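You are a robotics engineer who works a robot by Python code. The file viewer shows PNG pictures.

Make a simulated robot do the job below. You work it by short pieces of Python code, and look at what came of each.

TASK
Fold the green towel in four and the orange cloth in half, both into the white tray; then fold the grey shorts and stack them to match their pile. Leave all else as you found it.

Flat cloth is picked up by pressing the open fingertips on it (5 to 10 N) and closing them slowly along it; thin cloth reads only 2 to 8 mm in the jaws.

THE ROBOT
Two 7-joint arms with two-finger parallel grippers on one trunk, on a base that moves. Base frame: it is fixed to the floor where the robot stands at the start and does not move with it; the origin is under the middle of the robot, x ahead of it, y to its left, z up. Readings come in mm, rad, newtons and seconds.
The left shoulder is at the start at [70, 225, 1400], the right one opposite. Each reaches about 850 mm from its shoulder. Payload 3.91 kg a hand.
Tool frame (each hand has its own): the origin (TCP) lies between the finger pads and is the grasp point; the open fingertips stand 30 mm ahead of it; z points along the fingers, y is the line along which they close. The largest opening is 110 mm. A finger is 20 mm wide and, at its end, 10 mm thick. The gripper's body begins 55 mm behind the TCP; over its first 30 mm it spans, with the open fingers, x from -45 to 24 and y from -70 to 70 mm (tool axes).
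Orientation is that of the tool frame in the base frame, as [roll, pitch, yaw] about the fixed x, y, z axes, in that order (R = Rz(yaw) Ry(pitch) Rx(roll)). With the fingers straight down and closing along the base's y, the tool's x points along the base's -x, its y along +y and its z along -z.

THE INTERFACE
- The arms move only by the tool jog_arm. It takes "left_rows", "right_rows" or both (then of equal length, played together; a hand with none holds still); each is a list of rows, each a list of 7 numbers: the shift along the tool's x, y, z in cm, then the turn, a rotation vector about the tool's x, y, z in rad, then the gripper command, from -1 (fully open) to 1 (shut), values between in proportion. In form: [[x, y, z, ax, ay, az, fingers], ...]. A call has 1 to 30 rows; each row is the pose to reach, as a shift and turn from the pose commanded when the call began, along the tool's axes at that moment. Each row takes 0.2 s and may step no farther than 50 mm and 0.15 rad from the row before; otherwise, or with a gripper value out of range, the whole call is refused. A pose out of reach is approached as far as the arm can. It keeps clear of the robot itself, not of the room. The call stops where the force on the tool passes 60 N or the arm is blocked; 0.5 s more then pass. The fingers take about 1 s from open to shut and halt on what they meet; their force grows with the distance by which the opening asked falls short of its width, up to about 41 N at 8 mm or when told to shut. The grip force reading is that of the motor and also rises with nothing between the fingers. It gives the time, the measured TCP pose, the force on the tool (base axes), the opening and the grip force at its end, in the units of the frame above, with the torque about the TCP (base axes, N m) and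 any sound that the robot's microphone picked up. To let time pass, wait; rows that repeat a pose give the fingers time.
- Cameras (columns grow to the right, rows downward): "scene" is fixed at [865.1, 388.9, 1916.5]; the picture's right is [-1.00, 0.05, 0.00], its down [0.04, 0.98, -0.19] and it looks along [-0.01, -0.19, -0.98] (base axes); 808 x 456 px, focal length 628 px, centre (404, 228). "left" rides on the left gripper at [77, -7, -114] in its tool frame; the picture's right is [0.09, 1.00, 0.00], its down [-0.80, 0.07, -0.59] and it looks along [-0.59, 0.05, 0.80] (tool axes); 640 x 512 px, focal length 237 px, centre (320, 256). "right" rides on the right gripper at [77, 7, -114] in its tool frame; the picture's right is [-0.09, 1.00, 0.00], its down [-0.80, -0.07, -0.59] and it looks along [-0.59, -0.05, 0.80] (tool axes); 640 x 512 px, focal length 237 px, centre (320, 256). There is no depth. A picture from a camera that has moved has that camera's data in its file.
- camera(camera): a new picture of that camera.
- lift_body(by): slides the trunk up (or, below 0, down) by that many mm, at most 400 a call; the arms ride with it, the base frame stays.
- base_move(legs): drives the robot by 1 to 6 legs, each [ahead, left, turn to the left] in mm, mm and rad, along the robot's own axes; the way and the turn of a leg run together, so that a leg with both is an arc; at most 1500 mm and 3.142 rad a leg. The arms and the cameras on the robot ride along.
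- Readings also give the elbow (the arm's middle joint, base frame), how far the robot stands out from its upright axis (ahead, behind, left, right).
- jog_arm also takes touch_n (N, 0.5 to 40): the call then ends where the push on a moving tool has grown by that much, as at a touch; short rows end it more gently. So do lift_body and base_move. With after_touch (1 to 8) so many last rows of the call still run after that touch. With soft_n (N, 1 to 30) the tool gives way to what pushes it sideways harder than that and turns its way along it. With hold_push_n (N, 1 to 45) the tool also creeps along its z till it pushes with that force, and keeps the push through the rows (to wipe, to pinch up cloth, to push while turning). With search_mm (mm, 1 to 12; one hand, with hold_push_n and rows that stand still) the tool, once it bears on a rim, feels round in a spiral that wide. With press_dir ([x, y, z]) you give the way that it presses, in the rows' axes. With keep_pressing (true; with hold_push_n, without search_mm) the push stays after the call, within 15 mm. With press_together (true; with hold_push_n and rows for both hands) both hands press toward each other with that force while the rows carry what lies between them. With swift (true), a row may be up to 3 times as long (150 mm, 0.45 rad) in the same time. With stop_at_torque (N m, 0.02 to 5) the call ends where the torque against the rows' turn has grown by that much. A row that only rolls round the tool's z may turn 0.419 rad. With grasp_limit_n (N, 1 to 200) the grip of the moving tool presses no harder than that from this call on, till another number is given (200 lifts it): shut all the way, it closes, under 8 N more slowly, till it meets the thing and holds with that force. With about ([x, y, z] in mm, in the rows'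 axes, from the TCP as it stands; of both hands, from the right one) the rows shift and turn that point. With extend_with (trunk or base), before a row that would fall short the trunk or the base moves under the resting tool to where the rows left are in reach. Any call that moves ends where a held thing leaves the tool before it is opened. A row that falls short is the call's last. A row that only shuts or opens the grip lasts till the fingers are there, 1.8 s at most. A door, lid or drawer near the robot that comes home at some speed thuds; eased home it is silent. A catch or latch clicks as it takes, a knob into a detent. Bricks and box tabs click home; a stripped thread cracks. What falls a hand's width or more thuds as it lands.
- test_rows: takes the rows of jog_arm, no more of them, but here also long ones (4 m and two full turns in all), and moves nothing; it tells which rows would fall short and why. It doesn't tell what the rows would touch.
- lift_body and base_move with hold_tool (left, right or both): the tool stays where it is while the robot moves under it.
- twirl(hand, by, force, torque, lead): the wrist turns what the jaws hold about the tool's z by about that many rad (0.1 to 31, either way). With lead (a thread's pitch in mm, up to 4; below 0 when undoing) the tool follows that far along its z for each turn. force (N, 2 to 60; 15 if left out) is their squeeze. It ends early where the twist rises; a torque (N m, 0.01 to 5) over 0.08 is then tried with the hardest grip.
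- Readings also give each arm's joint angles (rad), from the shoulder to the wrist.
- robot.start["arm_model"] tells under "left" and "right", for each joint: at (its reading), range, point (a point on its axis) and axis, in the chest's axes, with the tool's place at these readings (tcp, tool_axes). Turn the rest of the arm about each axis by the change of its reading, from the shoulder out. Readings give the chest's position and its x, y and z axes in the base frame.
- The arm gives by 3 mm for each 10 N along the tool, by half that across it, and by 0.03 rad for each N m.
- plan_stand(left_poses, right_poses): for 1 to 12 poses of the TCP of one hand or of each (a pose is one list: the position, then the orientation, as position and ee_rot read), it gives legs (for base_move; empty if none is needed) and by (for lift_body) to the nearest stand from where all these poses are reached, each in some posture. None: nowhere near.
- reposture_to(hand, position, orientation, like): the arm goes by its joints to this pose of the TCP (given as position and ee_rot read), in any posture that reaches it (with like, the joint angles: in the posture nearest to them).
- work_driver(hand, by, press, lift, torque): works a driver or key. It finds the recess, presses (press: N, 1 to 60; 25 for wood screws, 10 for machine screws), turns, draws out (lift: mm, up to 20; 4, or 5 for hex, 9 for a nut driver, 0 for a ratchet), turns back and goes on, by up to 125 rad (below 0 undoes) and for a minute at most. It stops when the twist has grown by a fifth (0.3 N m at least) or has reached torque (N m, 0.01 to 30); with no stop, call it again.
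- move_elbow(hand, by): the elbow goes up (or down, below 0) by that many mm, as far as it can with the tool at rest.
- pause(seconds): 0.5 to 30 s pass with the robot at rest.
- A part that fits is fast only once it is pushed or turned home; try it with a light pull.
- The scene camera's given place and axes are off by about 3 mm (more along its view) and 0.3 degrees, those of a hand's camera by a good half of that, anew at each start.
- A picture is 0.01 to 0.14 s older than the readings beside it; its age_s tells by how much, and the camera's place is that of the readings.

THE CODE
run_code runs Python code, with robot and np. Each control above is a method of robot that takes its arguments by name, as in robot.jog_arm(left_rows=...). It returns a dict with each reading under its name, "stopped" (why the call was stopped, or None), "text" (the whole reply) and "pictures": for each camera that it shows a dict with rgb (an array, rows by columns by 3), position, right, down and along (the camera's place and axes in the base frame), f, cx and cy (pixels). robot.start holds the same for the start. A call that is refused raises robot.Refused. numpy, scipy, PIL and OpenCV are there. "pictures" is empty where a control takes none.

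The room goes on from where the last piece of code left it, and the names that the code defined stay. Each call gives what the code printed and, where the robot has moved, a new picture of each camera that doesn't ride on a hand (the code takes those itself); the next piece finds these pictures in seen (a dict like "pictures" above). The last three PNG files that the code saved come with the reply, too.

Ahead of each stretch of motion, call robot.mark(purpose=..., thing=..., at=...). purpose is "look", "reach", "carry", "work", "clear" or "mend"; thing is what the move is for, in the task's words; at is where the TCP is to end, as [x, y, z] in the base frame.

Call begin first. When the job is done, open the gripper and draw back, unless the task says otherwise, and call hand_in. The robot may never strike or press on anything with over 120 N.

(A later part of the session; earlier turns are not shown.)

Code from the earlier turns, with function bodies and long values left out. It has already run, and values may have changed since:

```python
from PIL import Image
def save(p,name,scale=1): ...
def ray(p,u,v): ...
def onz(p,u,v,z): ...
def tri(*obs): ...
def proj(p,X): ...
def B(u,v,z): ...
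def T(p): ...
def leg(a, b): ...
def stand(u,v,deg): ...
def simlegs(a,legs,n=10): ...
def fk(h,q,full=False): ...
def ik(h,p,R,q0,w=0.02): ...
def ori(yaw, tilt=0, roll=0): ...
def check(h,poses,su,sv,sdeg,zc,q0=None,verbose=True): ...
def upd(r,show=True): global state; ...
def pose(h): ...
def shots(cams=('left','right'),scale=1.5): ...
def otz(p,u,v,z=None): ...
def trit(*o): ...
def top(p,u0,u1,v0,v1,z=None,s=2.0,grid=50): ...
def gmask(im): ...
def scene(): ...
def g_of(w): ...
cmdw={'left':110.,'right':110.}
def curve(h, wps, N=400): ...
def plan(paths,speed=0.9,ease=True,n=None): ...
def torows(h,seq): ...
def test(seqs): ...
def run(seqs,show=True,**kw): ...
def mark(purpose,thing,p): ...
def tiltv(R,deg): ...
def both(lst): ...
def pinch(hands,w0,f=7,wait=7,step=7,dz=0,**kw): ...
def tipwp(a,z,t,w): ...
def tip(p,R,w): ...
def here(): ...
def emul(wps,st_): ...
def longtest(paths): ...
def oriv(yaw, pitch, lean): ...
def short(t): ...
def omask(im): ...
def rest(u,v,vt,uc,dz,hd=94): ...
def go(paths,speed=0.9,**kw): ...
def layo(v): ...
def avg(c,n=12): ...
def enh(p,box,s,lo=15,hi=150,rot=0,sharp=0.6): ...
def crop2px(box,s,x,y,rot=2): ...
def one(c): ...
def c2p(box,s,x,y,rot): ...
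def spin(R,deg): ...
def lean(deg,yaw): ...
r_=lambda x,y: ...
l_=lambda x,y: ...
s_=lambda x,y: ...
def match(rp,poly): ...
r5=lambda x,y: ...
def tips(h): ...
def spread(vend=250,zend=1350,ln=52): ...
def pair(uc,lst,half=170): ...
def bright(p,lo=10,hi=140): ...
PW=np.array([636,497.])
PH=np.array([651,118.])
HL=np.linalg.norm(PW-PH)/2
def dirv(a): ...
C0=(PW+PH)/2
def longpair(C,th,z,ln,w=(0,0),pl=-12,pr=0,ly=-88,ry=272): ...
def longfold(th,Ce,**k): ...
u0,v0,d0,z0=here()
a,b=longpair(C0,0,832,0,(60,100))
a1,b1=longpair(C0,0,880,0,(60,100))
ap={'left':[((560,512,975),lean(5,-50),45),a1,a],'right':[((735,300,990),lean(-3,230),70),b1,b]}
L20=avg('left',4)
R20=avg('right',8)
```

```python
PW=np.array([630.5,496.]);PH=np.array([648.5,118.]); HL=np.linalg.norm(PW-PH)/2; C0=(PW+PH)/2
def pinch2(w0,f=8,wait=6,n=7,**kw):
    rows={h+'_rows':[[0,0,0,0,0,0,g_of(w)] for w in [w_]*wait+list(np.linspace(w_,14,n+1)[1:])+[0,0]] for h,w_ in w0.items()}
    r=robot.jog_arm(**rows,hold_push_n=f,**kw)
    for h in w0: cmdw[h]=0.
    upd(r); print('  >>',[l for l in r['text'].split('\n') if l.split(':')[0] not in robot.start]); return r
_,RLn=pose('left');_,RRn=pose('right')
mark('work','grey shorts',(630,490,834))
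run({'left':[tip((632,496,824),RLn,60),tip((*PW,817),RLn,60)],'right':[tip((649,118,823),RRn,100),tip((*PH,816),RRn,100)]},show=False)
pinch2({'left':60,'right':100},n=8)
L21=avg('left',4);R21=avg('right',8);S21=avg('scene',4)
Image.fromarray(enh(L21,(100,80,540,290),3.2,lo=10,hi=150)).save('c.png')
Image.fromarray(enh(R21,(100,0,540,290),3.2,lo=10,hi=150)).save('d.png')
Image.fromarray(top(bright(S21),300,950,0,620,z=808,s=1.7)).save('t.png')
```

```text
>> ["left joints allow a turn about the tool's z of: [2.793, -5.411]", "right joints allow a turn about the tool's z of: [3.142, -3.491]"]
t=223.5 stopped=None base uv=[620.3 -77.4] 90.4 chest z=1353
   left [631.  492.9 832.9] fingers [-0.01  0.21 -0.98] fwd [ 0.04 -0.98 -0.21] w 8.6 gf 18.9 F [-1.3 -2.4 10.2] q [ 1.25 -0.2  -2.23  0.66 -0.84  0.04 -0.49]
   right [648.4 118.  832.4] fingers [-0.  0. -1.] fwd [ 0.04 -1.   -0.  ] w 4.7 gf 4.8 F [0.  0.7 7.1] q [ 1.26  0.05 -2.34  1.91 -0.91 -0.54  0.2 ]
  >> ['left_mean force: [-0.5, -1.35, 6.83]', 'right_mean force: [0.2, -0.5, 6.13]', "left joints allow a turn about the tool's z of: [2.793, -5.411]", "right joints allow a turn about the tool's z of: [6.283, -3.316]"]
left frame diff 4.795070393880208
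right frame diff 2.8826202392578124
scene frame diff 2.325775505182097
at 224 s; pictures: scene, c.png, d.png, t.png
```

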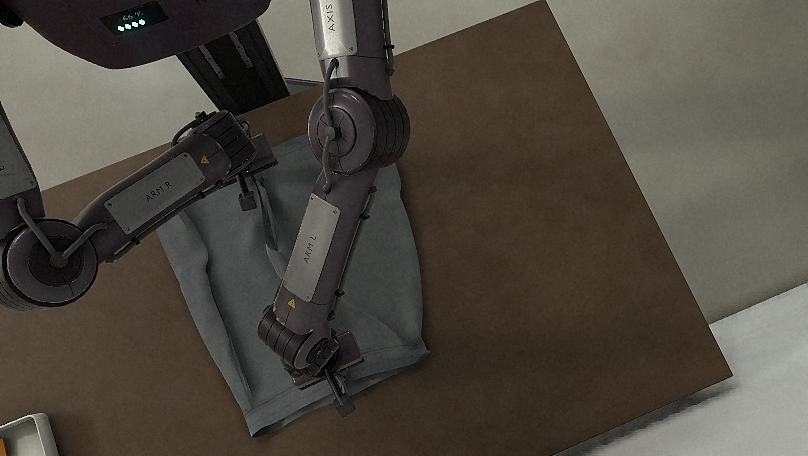

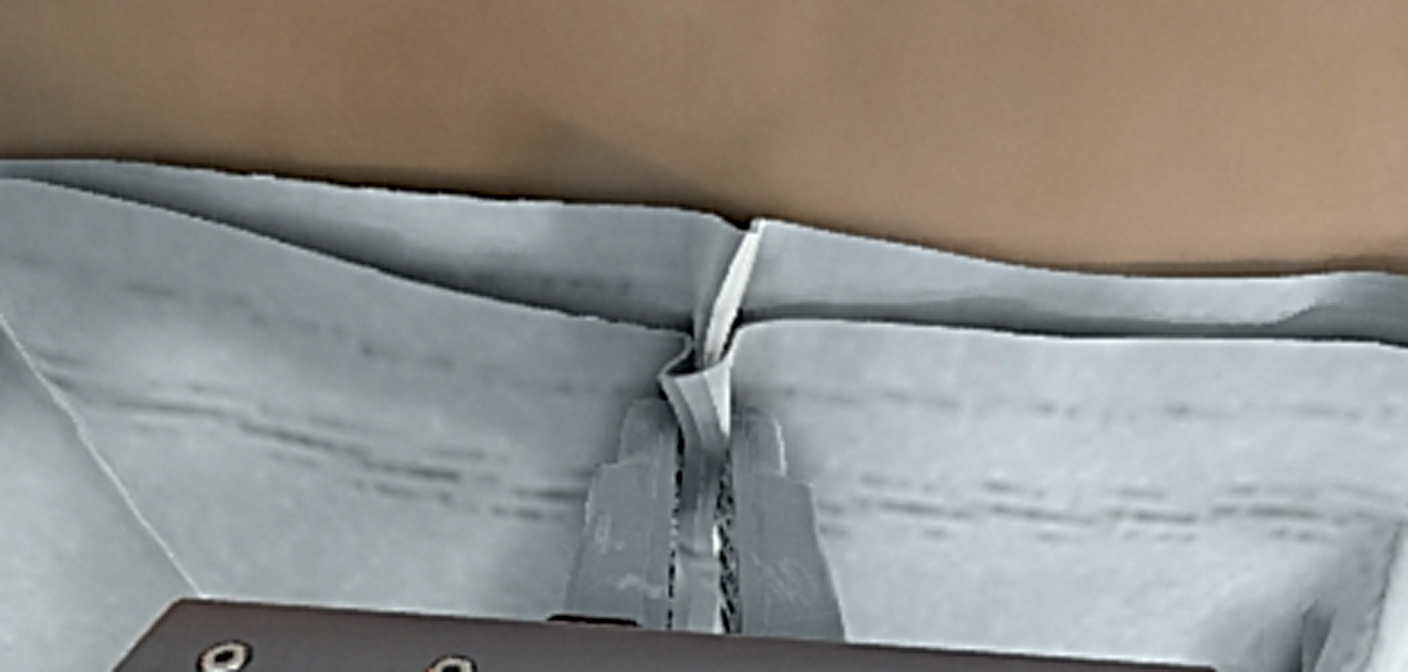

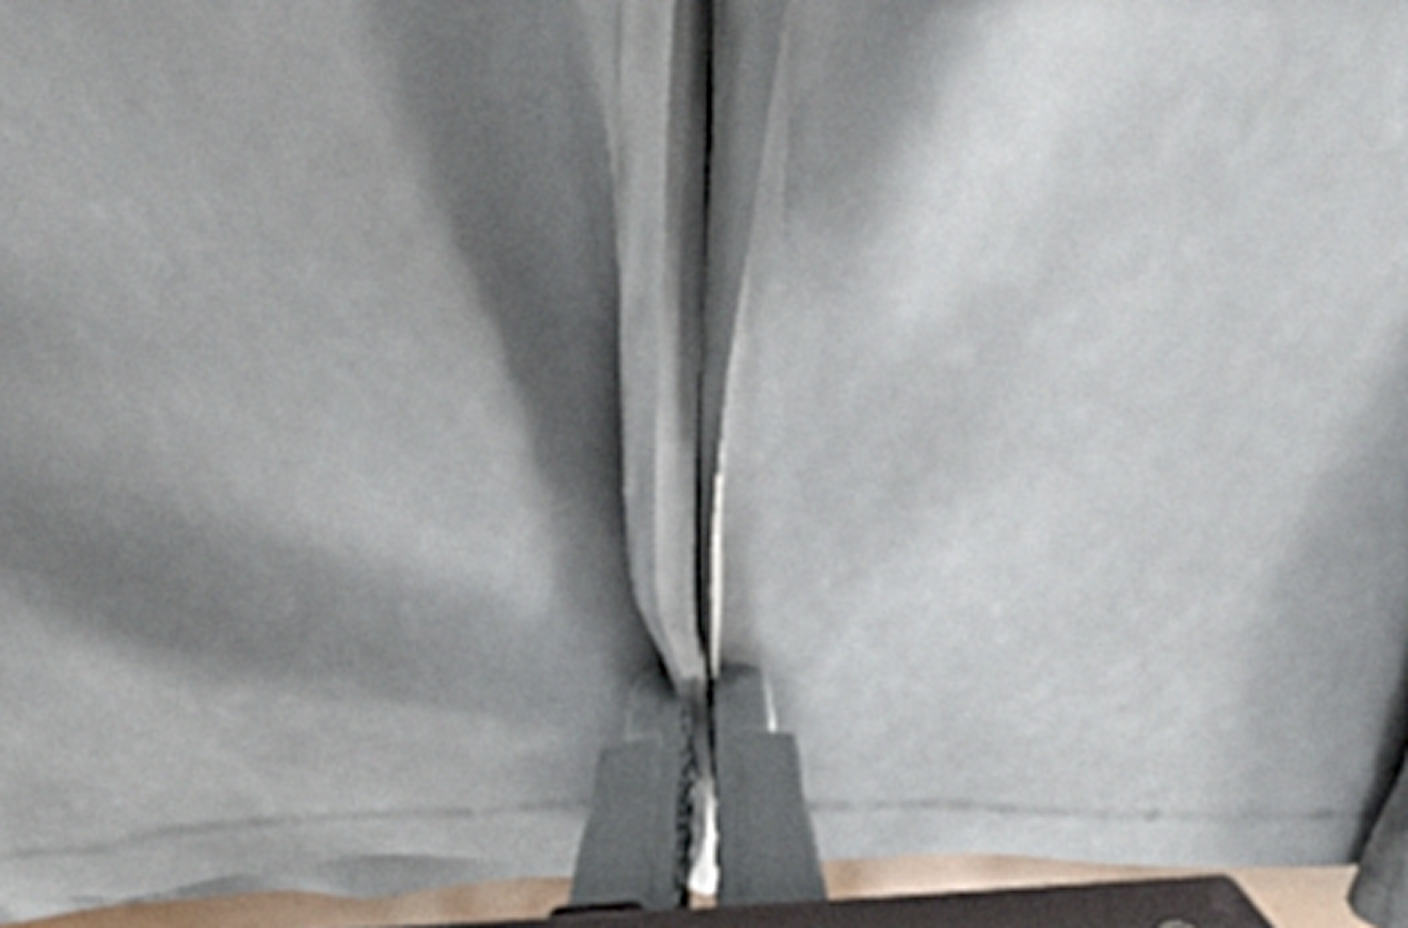

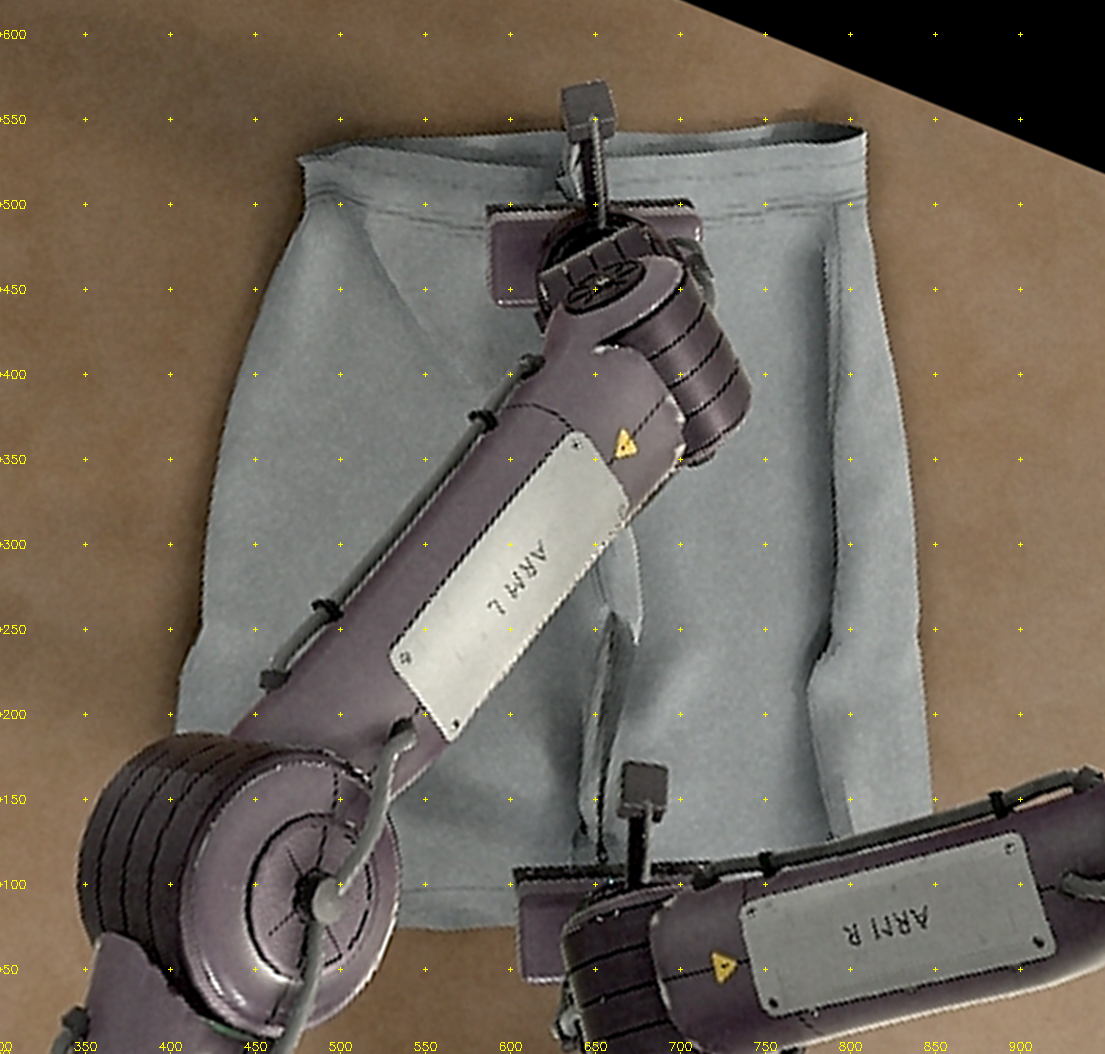

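```python
tl,tr=tips('left'),tips('right'); C0=(tl+tr)[:2]/2; HL=np.linalg.norm((tl-tr)[:2])/2; print(C0,HL)
th=50;Ce=np.array([590,275.]);e=dirv(2.3+th);Cs=Ce+300*e
def mk(l): 
    pr=[longpair(*x) for x in l]; return {'left':[p[0] for p in pr],'right':[p[1] for p in pr]}
up=mk([(C0,0,870,0),(C0+(Cs-C0)*0.12,th*0.1,975,4),(C0+(Cs-C0)*0.55,th*0.55,1075,12),(Cs,th,1092,20)])
lay=mk([(Ce+265*e,th,1045,22),(Ce+130*e,th,928,25),(Ce,th,820,28)])
t=longtest({h:up[h]+lay[h] for h in up}); print(t); assert 'every row' in t
mark('work','grey shorts',up['left'][-1][0])
go(up,speed=0.55)
upd(robot.pause(seconds=1),False)
L22=one('left');R22=one('right');S22=one('scene')
Image.fromarray(enh(L22,(0,0,640,300),2.2,lo=10,hi=170)).save('c.png')
Image.fromarray(enh(R22,(0,0,640,300),2.2,lo=10,hi=170)).save('d.png')
Image.fromarray(enh(S22,(0,150,500,456),2.8,lo=10,hi=140,rot=2)).save('e.png')
```

```text
[639.6 308.7] 190.832661805494
every row is in reach
22 rows: every row is in reach
t=229.3 stopped=None base uv=[620.3 -77.4] 90.4 chest z=1354
   left [ 620.5  617.8 1116.7] fingers [ 0.04  0.39 -0.92] fwd [ 0.81 -0.55 -0.2 ] w 6.6 gf 11.2 F [-0.4  0.  -0.3] q [ 1.67 -0.06 -1.78  0.71 -1.18 -0.03  0.16]
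   right [ 917.9  386.6 1118.7] fingers [ 0.22  0.27 -0.94] fwd [ 0.78 -0.62  0.  ] w 4.7 gf 4.4 F [-0.9 -1.4  0.3] q [ 2.26  0.95 -2.34  2.11 -1.28 -0.11 -1.41]
  >> ["left joints allow a turn about the tool's z of: [3.665, -5.061]", "right joints allow a turn about the tool's z of: [4.363, -1.571]"]
at 231 s; pictures: scene, c.png, d.png, e.png
```

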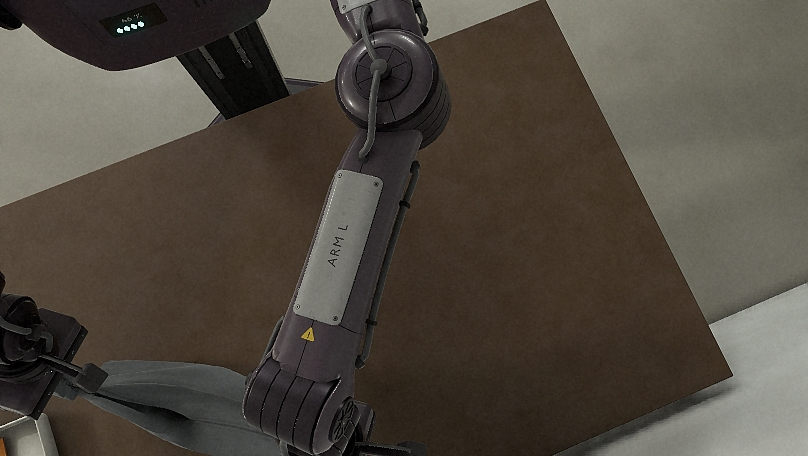

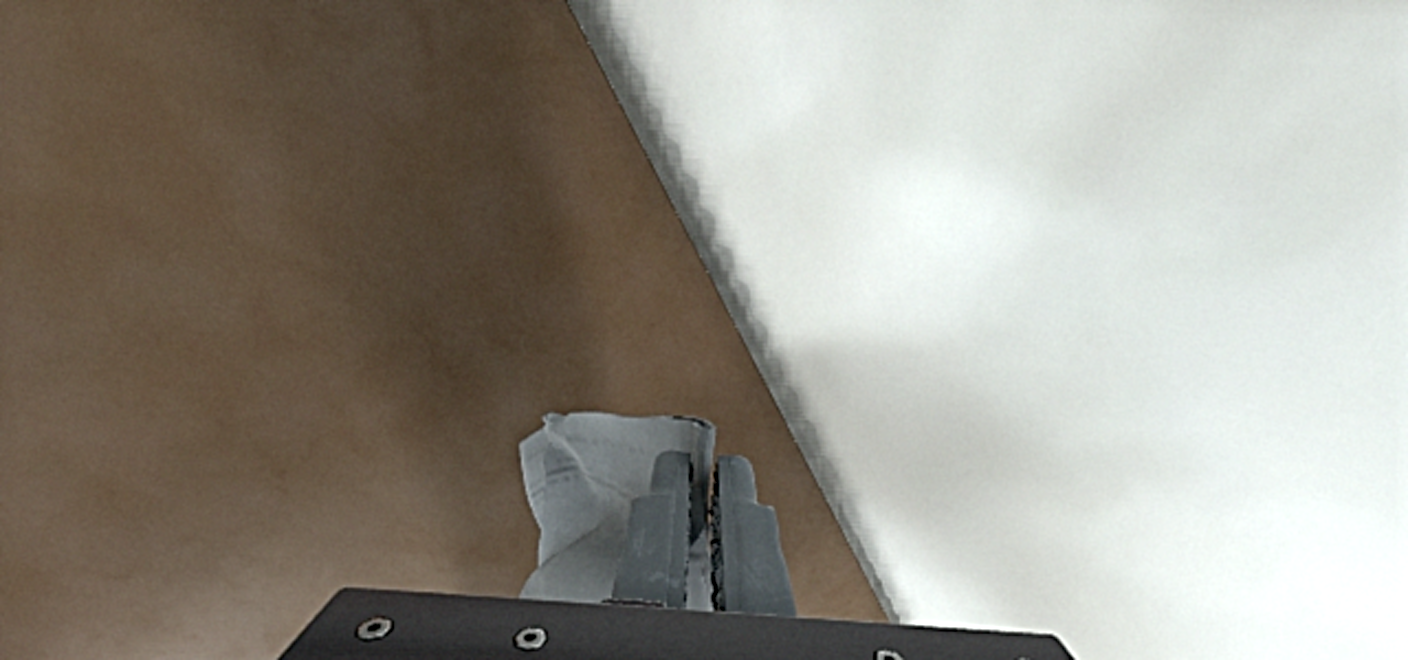

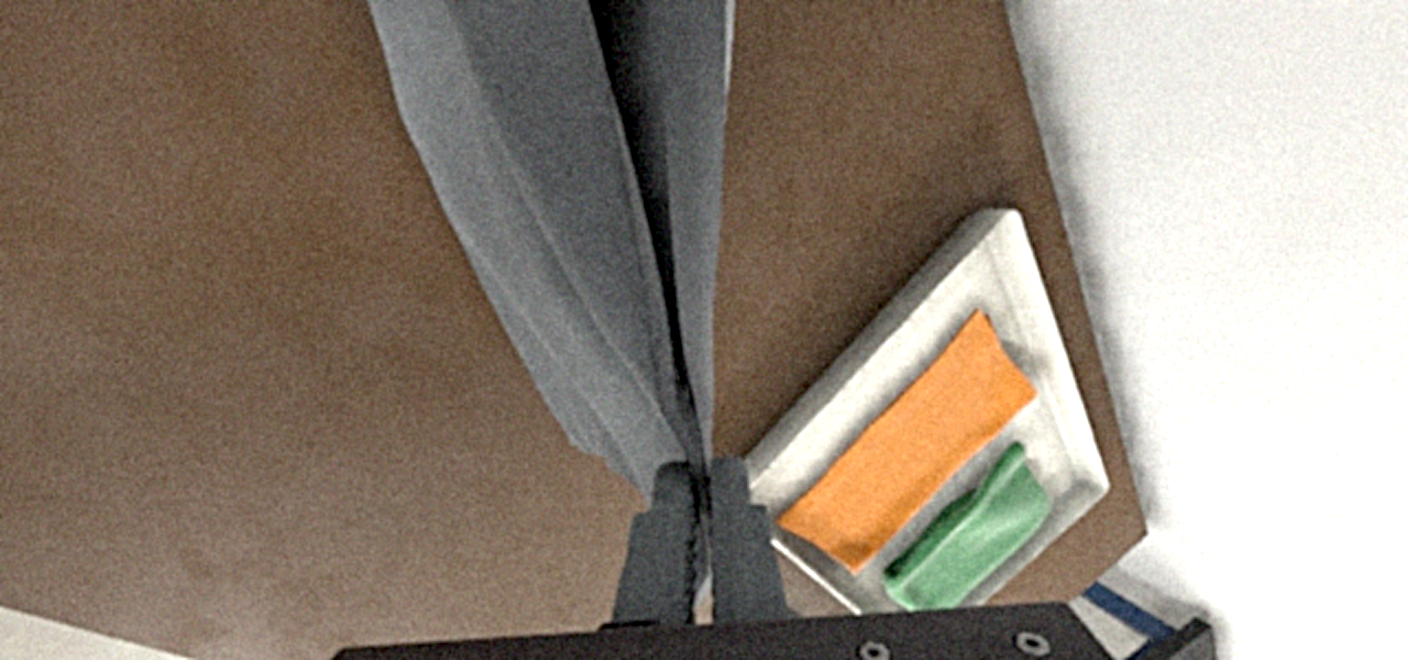

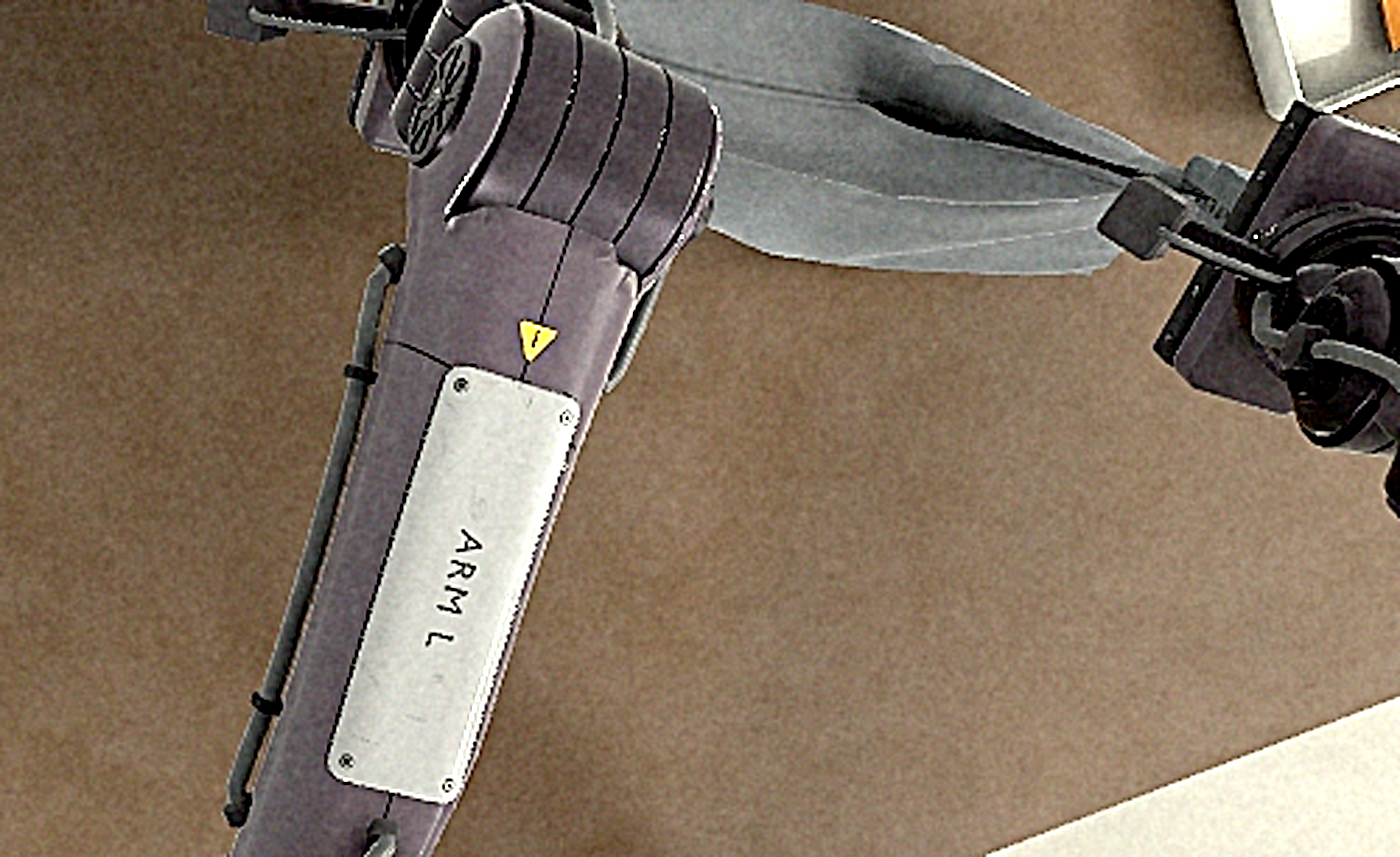

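```python
HL+=2.5
lay=mk([(Ce+262*e,th,1042,22),(Ce+130*e,th,926,25),(Ce,th,820,28)])
mark('work','grey shorts',lay['left'][-1][0])
go(lay,speed=0.5)
L23=avg('left',3);R23=avg('right',6);S23=avg('scene',4)
Image.fromarray(enh(L23,(0,0,640,300),2.2,lo=10,hi=170)).save('c.png')
Image.fromarray(enh(R23,(0,0,640,300),2.2,lo=10,hi=170)).save('d.png')
Image.fromarray(top(bright(S23),330,1050,50,640,z=812,s=1.8)).save('t.png')
```

```text
18 rows: every row is in reach
t=236.1 stopped=None base uv=[620.3 -77.4] 90.4 chest z=1353
   left [433.4 378.8 846.8] fingers [ 0.12  0.49 -0.87] fwd [ 0.83 -0.53 -0.18] w 6.6 gf 10.7 F [-1.3 -1.6  0.1] q [ 1.24  0.82 -2.17  1.77 -0.24 -0.62 -0.02]
   right [735.6 145.9 846.3] fingers [ 0.29  0.37 -0.88] fwd [ 0.79 -0.61 -0.  ] w 3.5 gf 40.9 F [-1.2 -0.5  1.7] q [ 1.23 -0.22 -2.53  1.92 -1.41 -0.7  -0.04]
  >> ["left joints allow a turn about the tool's z of: [3.142, -5.236]", "right joints allow a turn about the tool's z of: [2.967, -2.967]"]
left frame diff 3.5957305908203123
right frame diff 3.072684733072917
scene frame diff 2.330972982166638
at 236 s; pictures: scene, c.png, d.png, t.png
```

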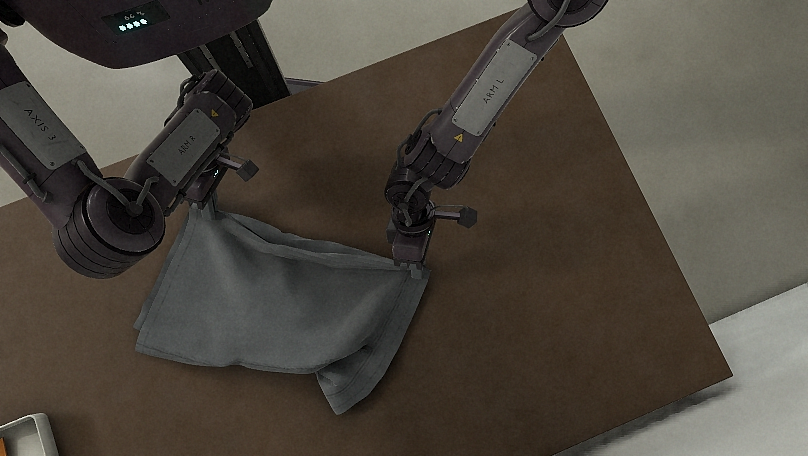

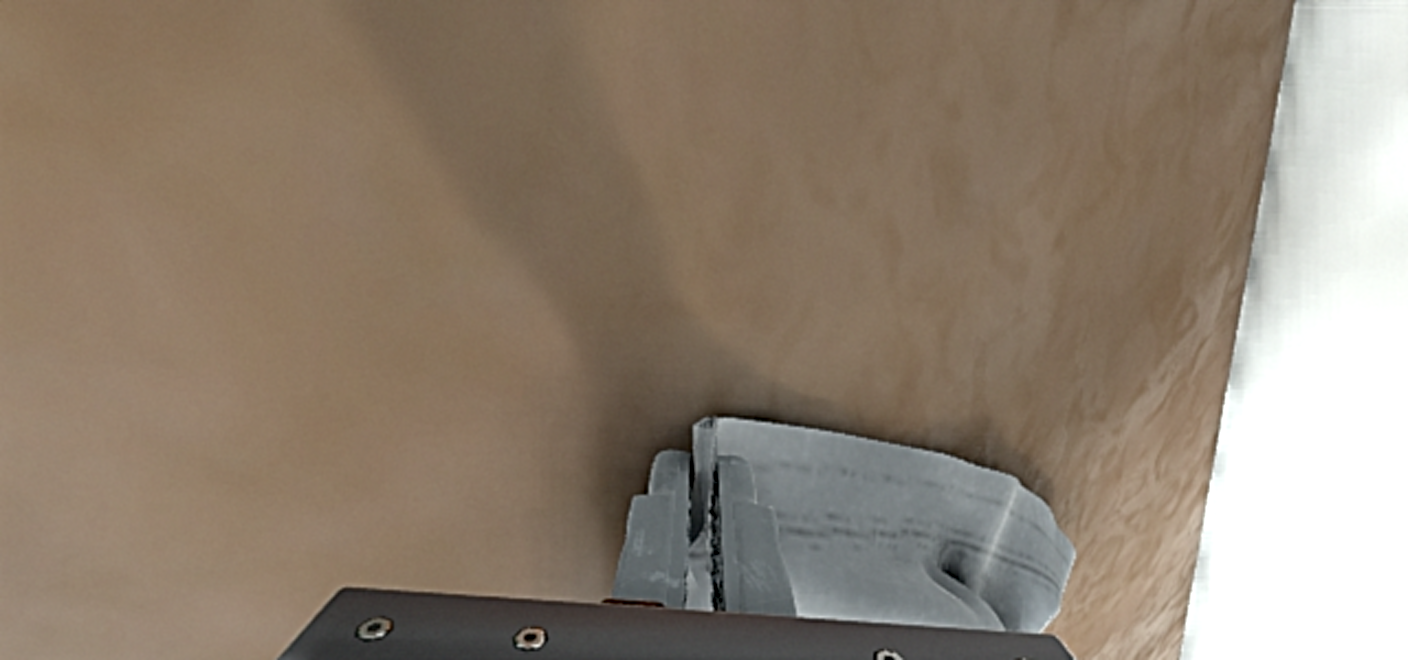

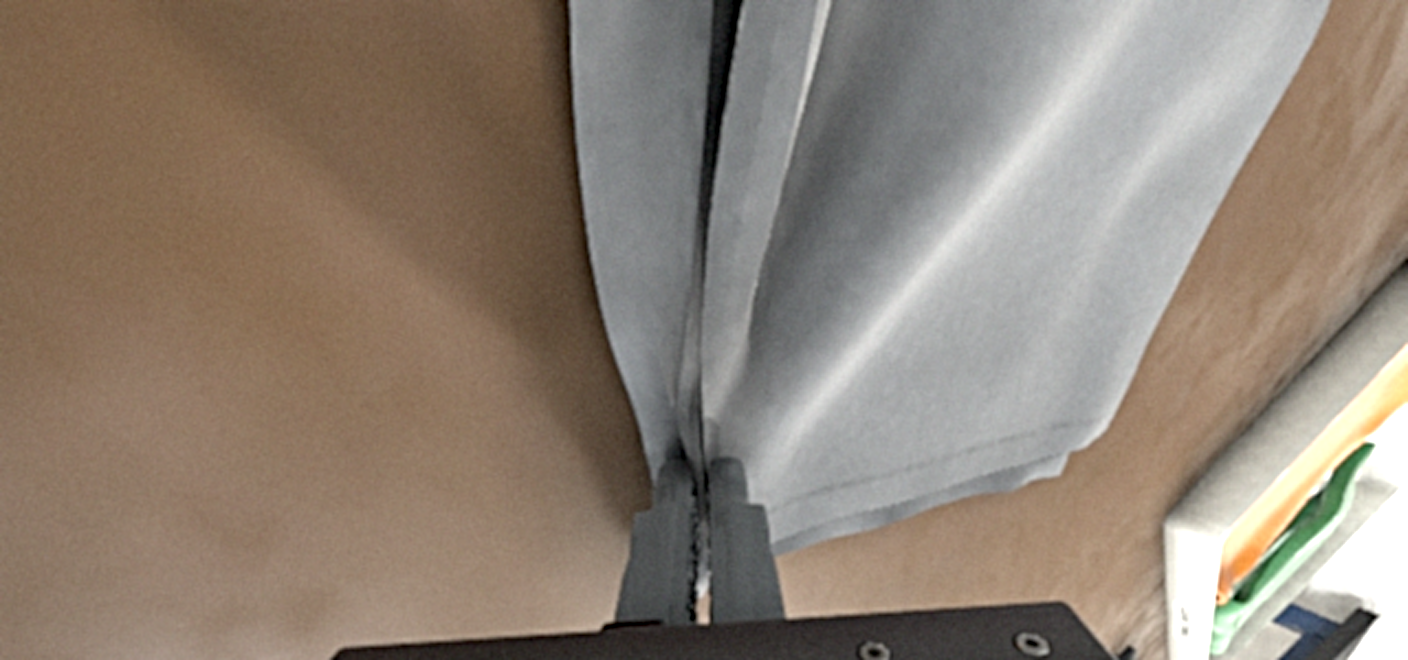

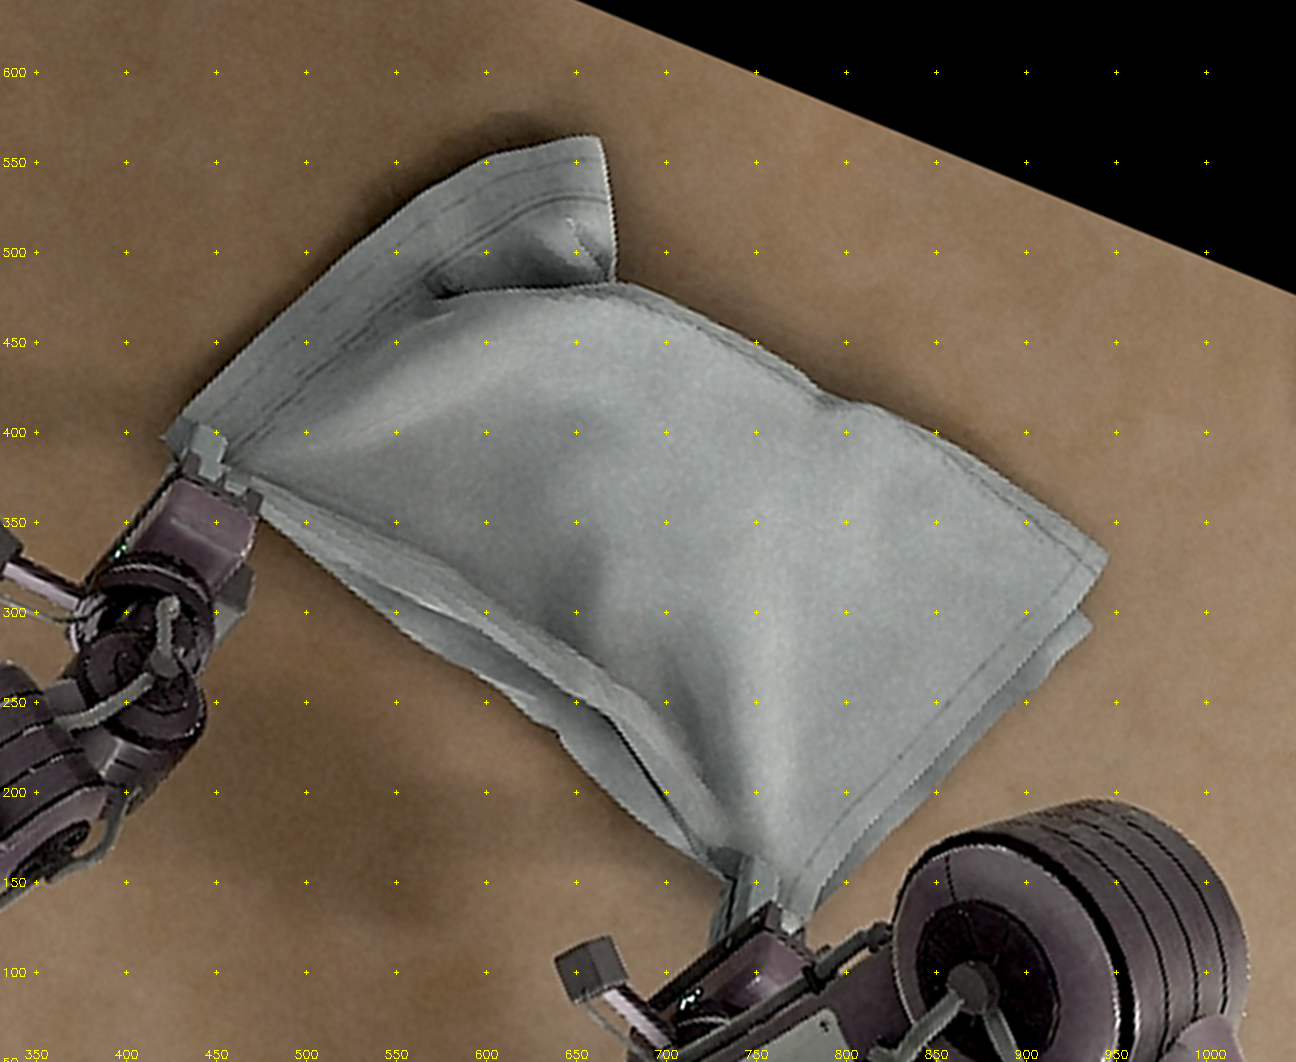

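```python
Image.fromarray(top(bright(S23,20,120),480,740,400,600,z=815,s=5.5,grid=20)).save('t.png')
Image.fromarray(enh(L23,(380,170,520,300),9,lo=20,hi=150)).save('c.png')
l3=lambda x,y:(L23,x/2.2,y/2.2)
for z in(808,815,825): print(z,'seam at edge',otz(*l3(1020,482),z),'seam at band foot',otz(*l3(985,560),z),'dimple',otz(*l3(950,560),z))
Image.fromarray(top(bright(S23,20,120),780,1000,220,440,z=812,s=5,grid=20)).save('d.png')
```

```text
808 seam at edge [569.7 540.2 808. ] seam at band foot [599.1 507.3 808. ] dimple [576.3 485.3 808. ]
815 seam at edge [559.5 531.7 815. ] seam at band foot [587.6 500.3 815. ] dimple [565.9 479.4 815. ]
825 seam at edge [545.  519.6 825. ] seam at band foot [571.1 490.5 825. ] dimple [550.9 471.  825. ]
at 236 s; pictures: t.png, c.png, d.png
```

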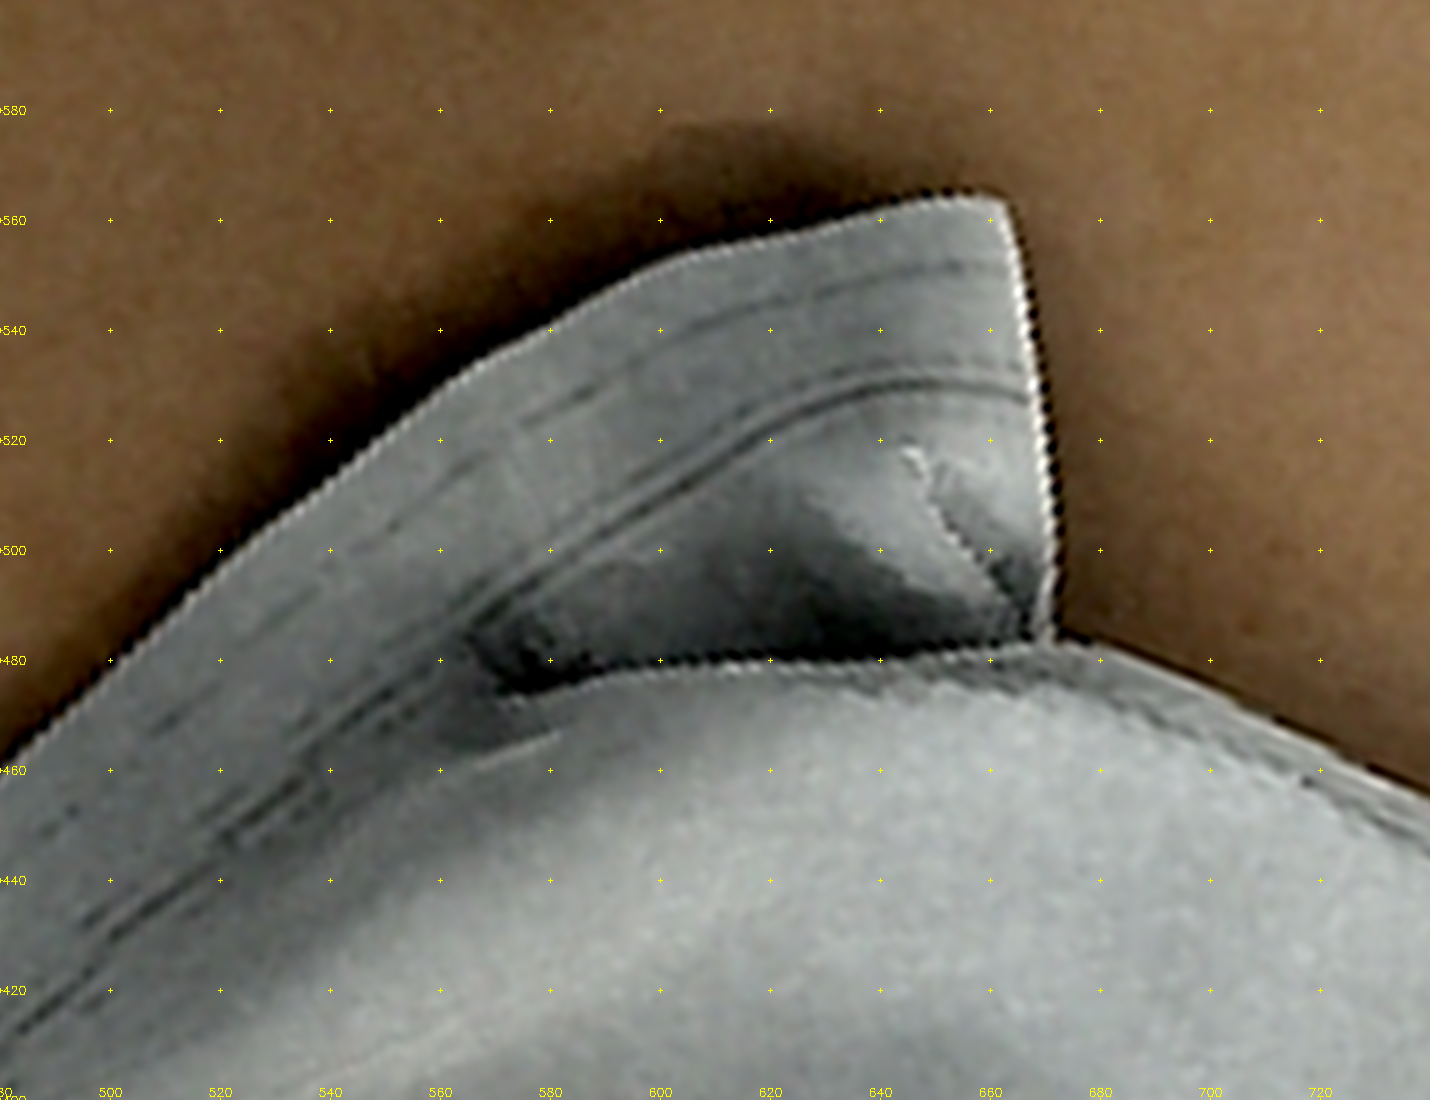

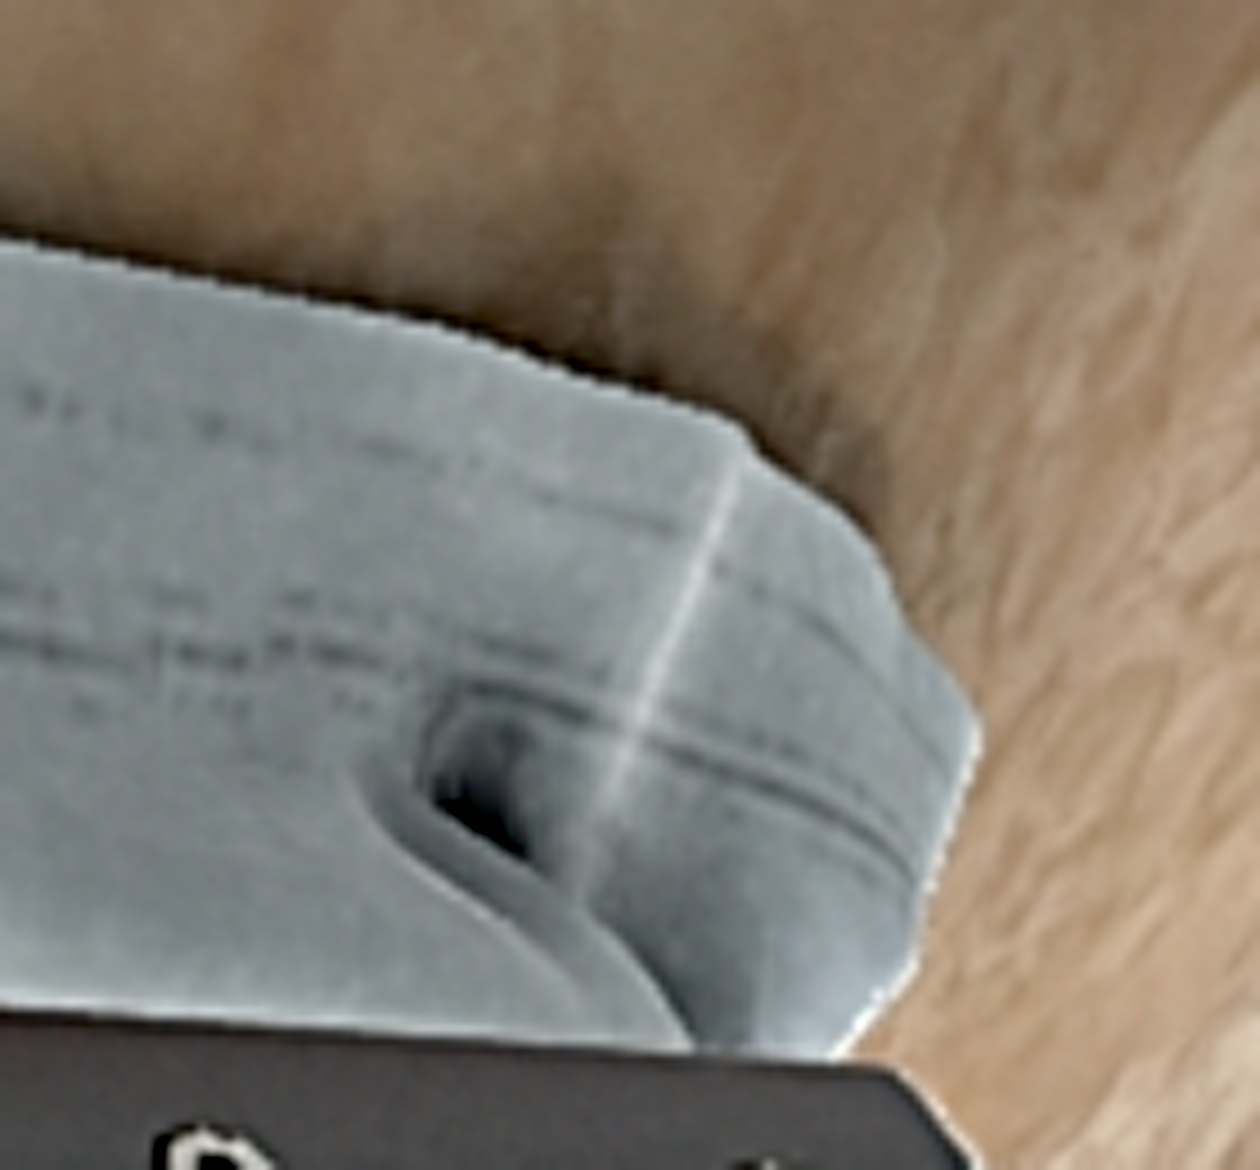

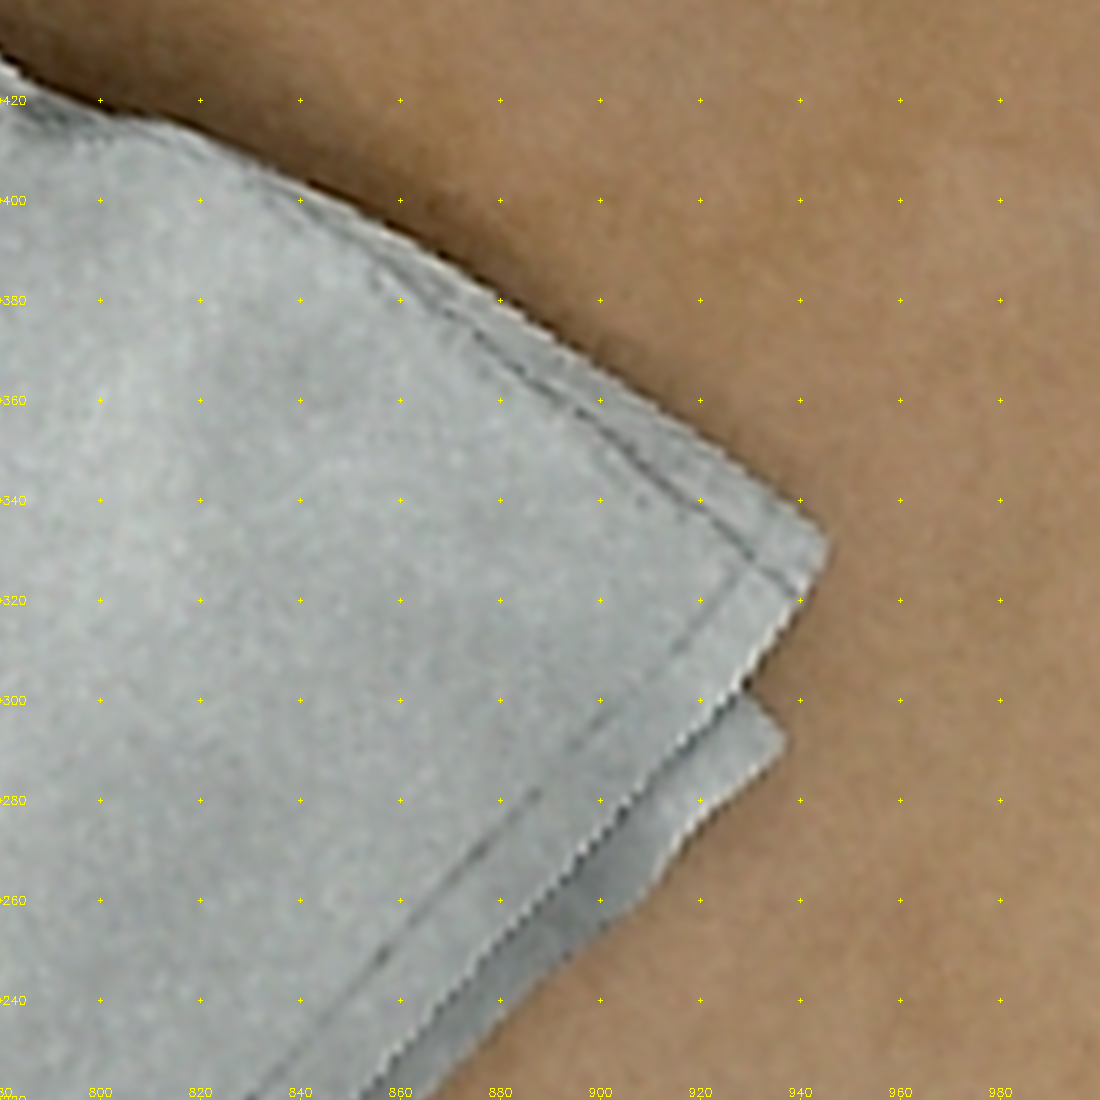

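```python
pL,RLn=pose('left');pR,RRn=pose('right')
RS=oriv(-47,-6,0);RH=ori(327)
S1=np.array([552,498.]);H1=np.array([906,344.])
rel={h:[(p,R,26),(p-R[:,2]*7,R,26)] for h,p,R in(('left',pL,RLn),('right',pR,RRn))}
ap={'left':[(pL-RLn[:,2]*45,RLn,26),tip((500,450,880),oriv(-43,-8,10),36),tip((*S1,840),RS,40)],
    'right':[(pR-RRn[:,2]*50,RRn,26),tip((840,270,885),oriv(325,0,10),42),tip((*H1,838),RH,50)]}
t=longtest({h:rel[h]+ap[h] for h in ap});print(t); assert 'every row' in t
mark('mend','grey shorts',ap['left'][-1][0])
run(rel,show=False); go(ap,speed=0.8)
L24=avg('left',4);R24=avg('right',8);S24=avg('scene',4)
Image.fromarray(enh(L24,(60,40,580,290),2.8,lo=10,hi=150)).save('c.png')
Image.fromarray(top(bright(R24,10,170),780,1000,240,440,z=810,s=5,grid=20)).save('d.png')
Image.fromarray(top(bright(S24),330,1050,50,640,z=812,s=1.8)).save('t.png')
```

```text
every row is in reach
  >> ["left joints allow a turn about the tool's z of: [3.142, -5.236]", "right joints allow a turn about the tool's z of: [2.967, -2.967]"]
11 rows: right hand would fall short: row 3, 4, 5, 6, 7, 8, 9, 10, 11 (row 3: the arm would meet the robot's body; short by 28.0 mm and 0.07 rad; another posture of the arm reaches the last pose; with extend_with the robot looks for a place from which the rows are in reach)
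Traceback (most recent call last):
  File "code76", line 10, in <module>
    run(rel,show=False); go(ap,speed=0.8)
                         ~~^^^^^^^^^^^^^^
  File "code36", line 4, in go
    if 'every row' not in r['text']: raise RuntimeError('not in reach')
                                     ^^^^^^^^^^^^^^^^^^^^^^^^^^^^^^^^^^
RuntimeError: not in reach
at 237 s; pictures: scene
```

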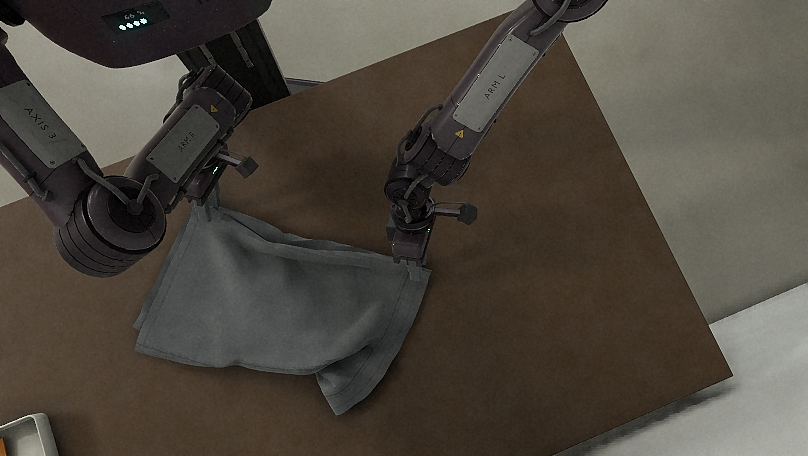

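```python
pL,RLn=pose('left');pR,RRn=pose('right'); tr=tips('right')
for a in[(-8,-10,45,18),(0,0,45,20),(5,8,50,24)]:
    ap={'left':[(pL-RLn[:,2]*40,RLn,26),tip((500,450,880),oriv(-43,-8,10),36),tip((*S1,840),RS,40)],
    'right':[tip(tr+a[:3],oriv(322,0,a[3]),26),tip((840,270,890),oriv(325,0,8),42),tip((*H1,838),RH,50)]}
    r=test(plan(ap,speed=0.8))
    if 'every row' in r['text']: break
go(ap,speed=0.8)
L24=avg('left',4);R24=avg('right',8);S24=avg('scene',4)
Image.fromarray(enh(L24,(60,40,580,290),2.8,lo=10,hi=150)).save('c.png')
Image.fromarray(top(bright(R24,10,170),780,1000,240,440,z=810,s=5,grid=20)).save('d.png')
Image.fromarray(top(bright(S24),330,1050,50,640,z=812,s=1.8)).save('t.png')
```

```text
11 rows: every row is in reach
11 rows: every row is in reach
t=240.8 stopped=None base uv=[620.3 -77.4] 90.4 chest z=1353
   left [553.7 495.4 870.4] fingers [-0.07  0.08 -0.99] fwd [ 0.68 -0.72 -0.11] w 40.6 gf 0.1 F [-1.9 -0.1  0.9] q [ 1.3   0.   -1.99  0.77 -1.08 -0.01  0.02]
   right [905.  344.4 868.3] fingers [-0. -0. -1.] fwd [ 0.84 -0.55 -0.  ] w 50.3 gf 0.1 F [-0.  -2.1 -0.1] q [ 1.45  0.9  -2.18  1.68 -0.87 -0.14 -1.81]
  >> ["left joints allow a turn about the tool's z of: [3.316, -5.411]", "right joints allow a turn about the tool's z of: [5.061, -1.222]"]
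left frame diff 5.550314331054688
right frame diff 4.314825439453125
scene frame diff 2.332129183313068
at 241 s; pictures: scene, c.png, d.png, t.png
```

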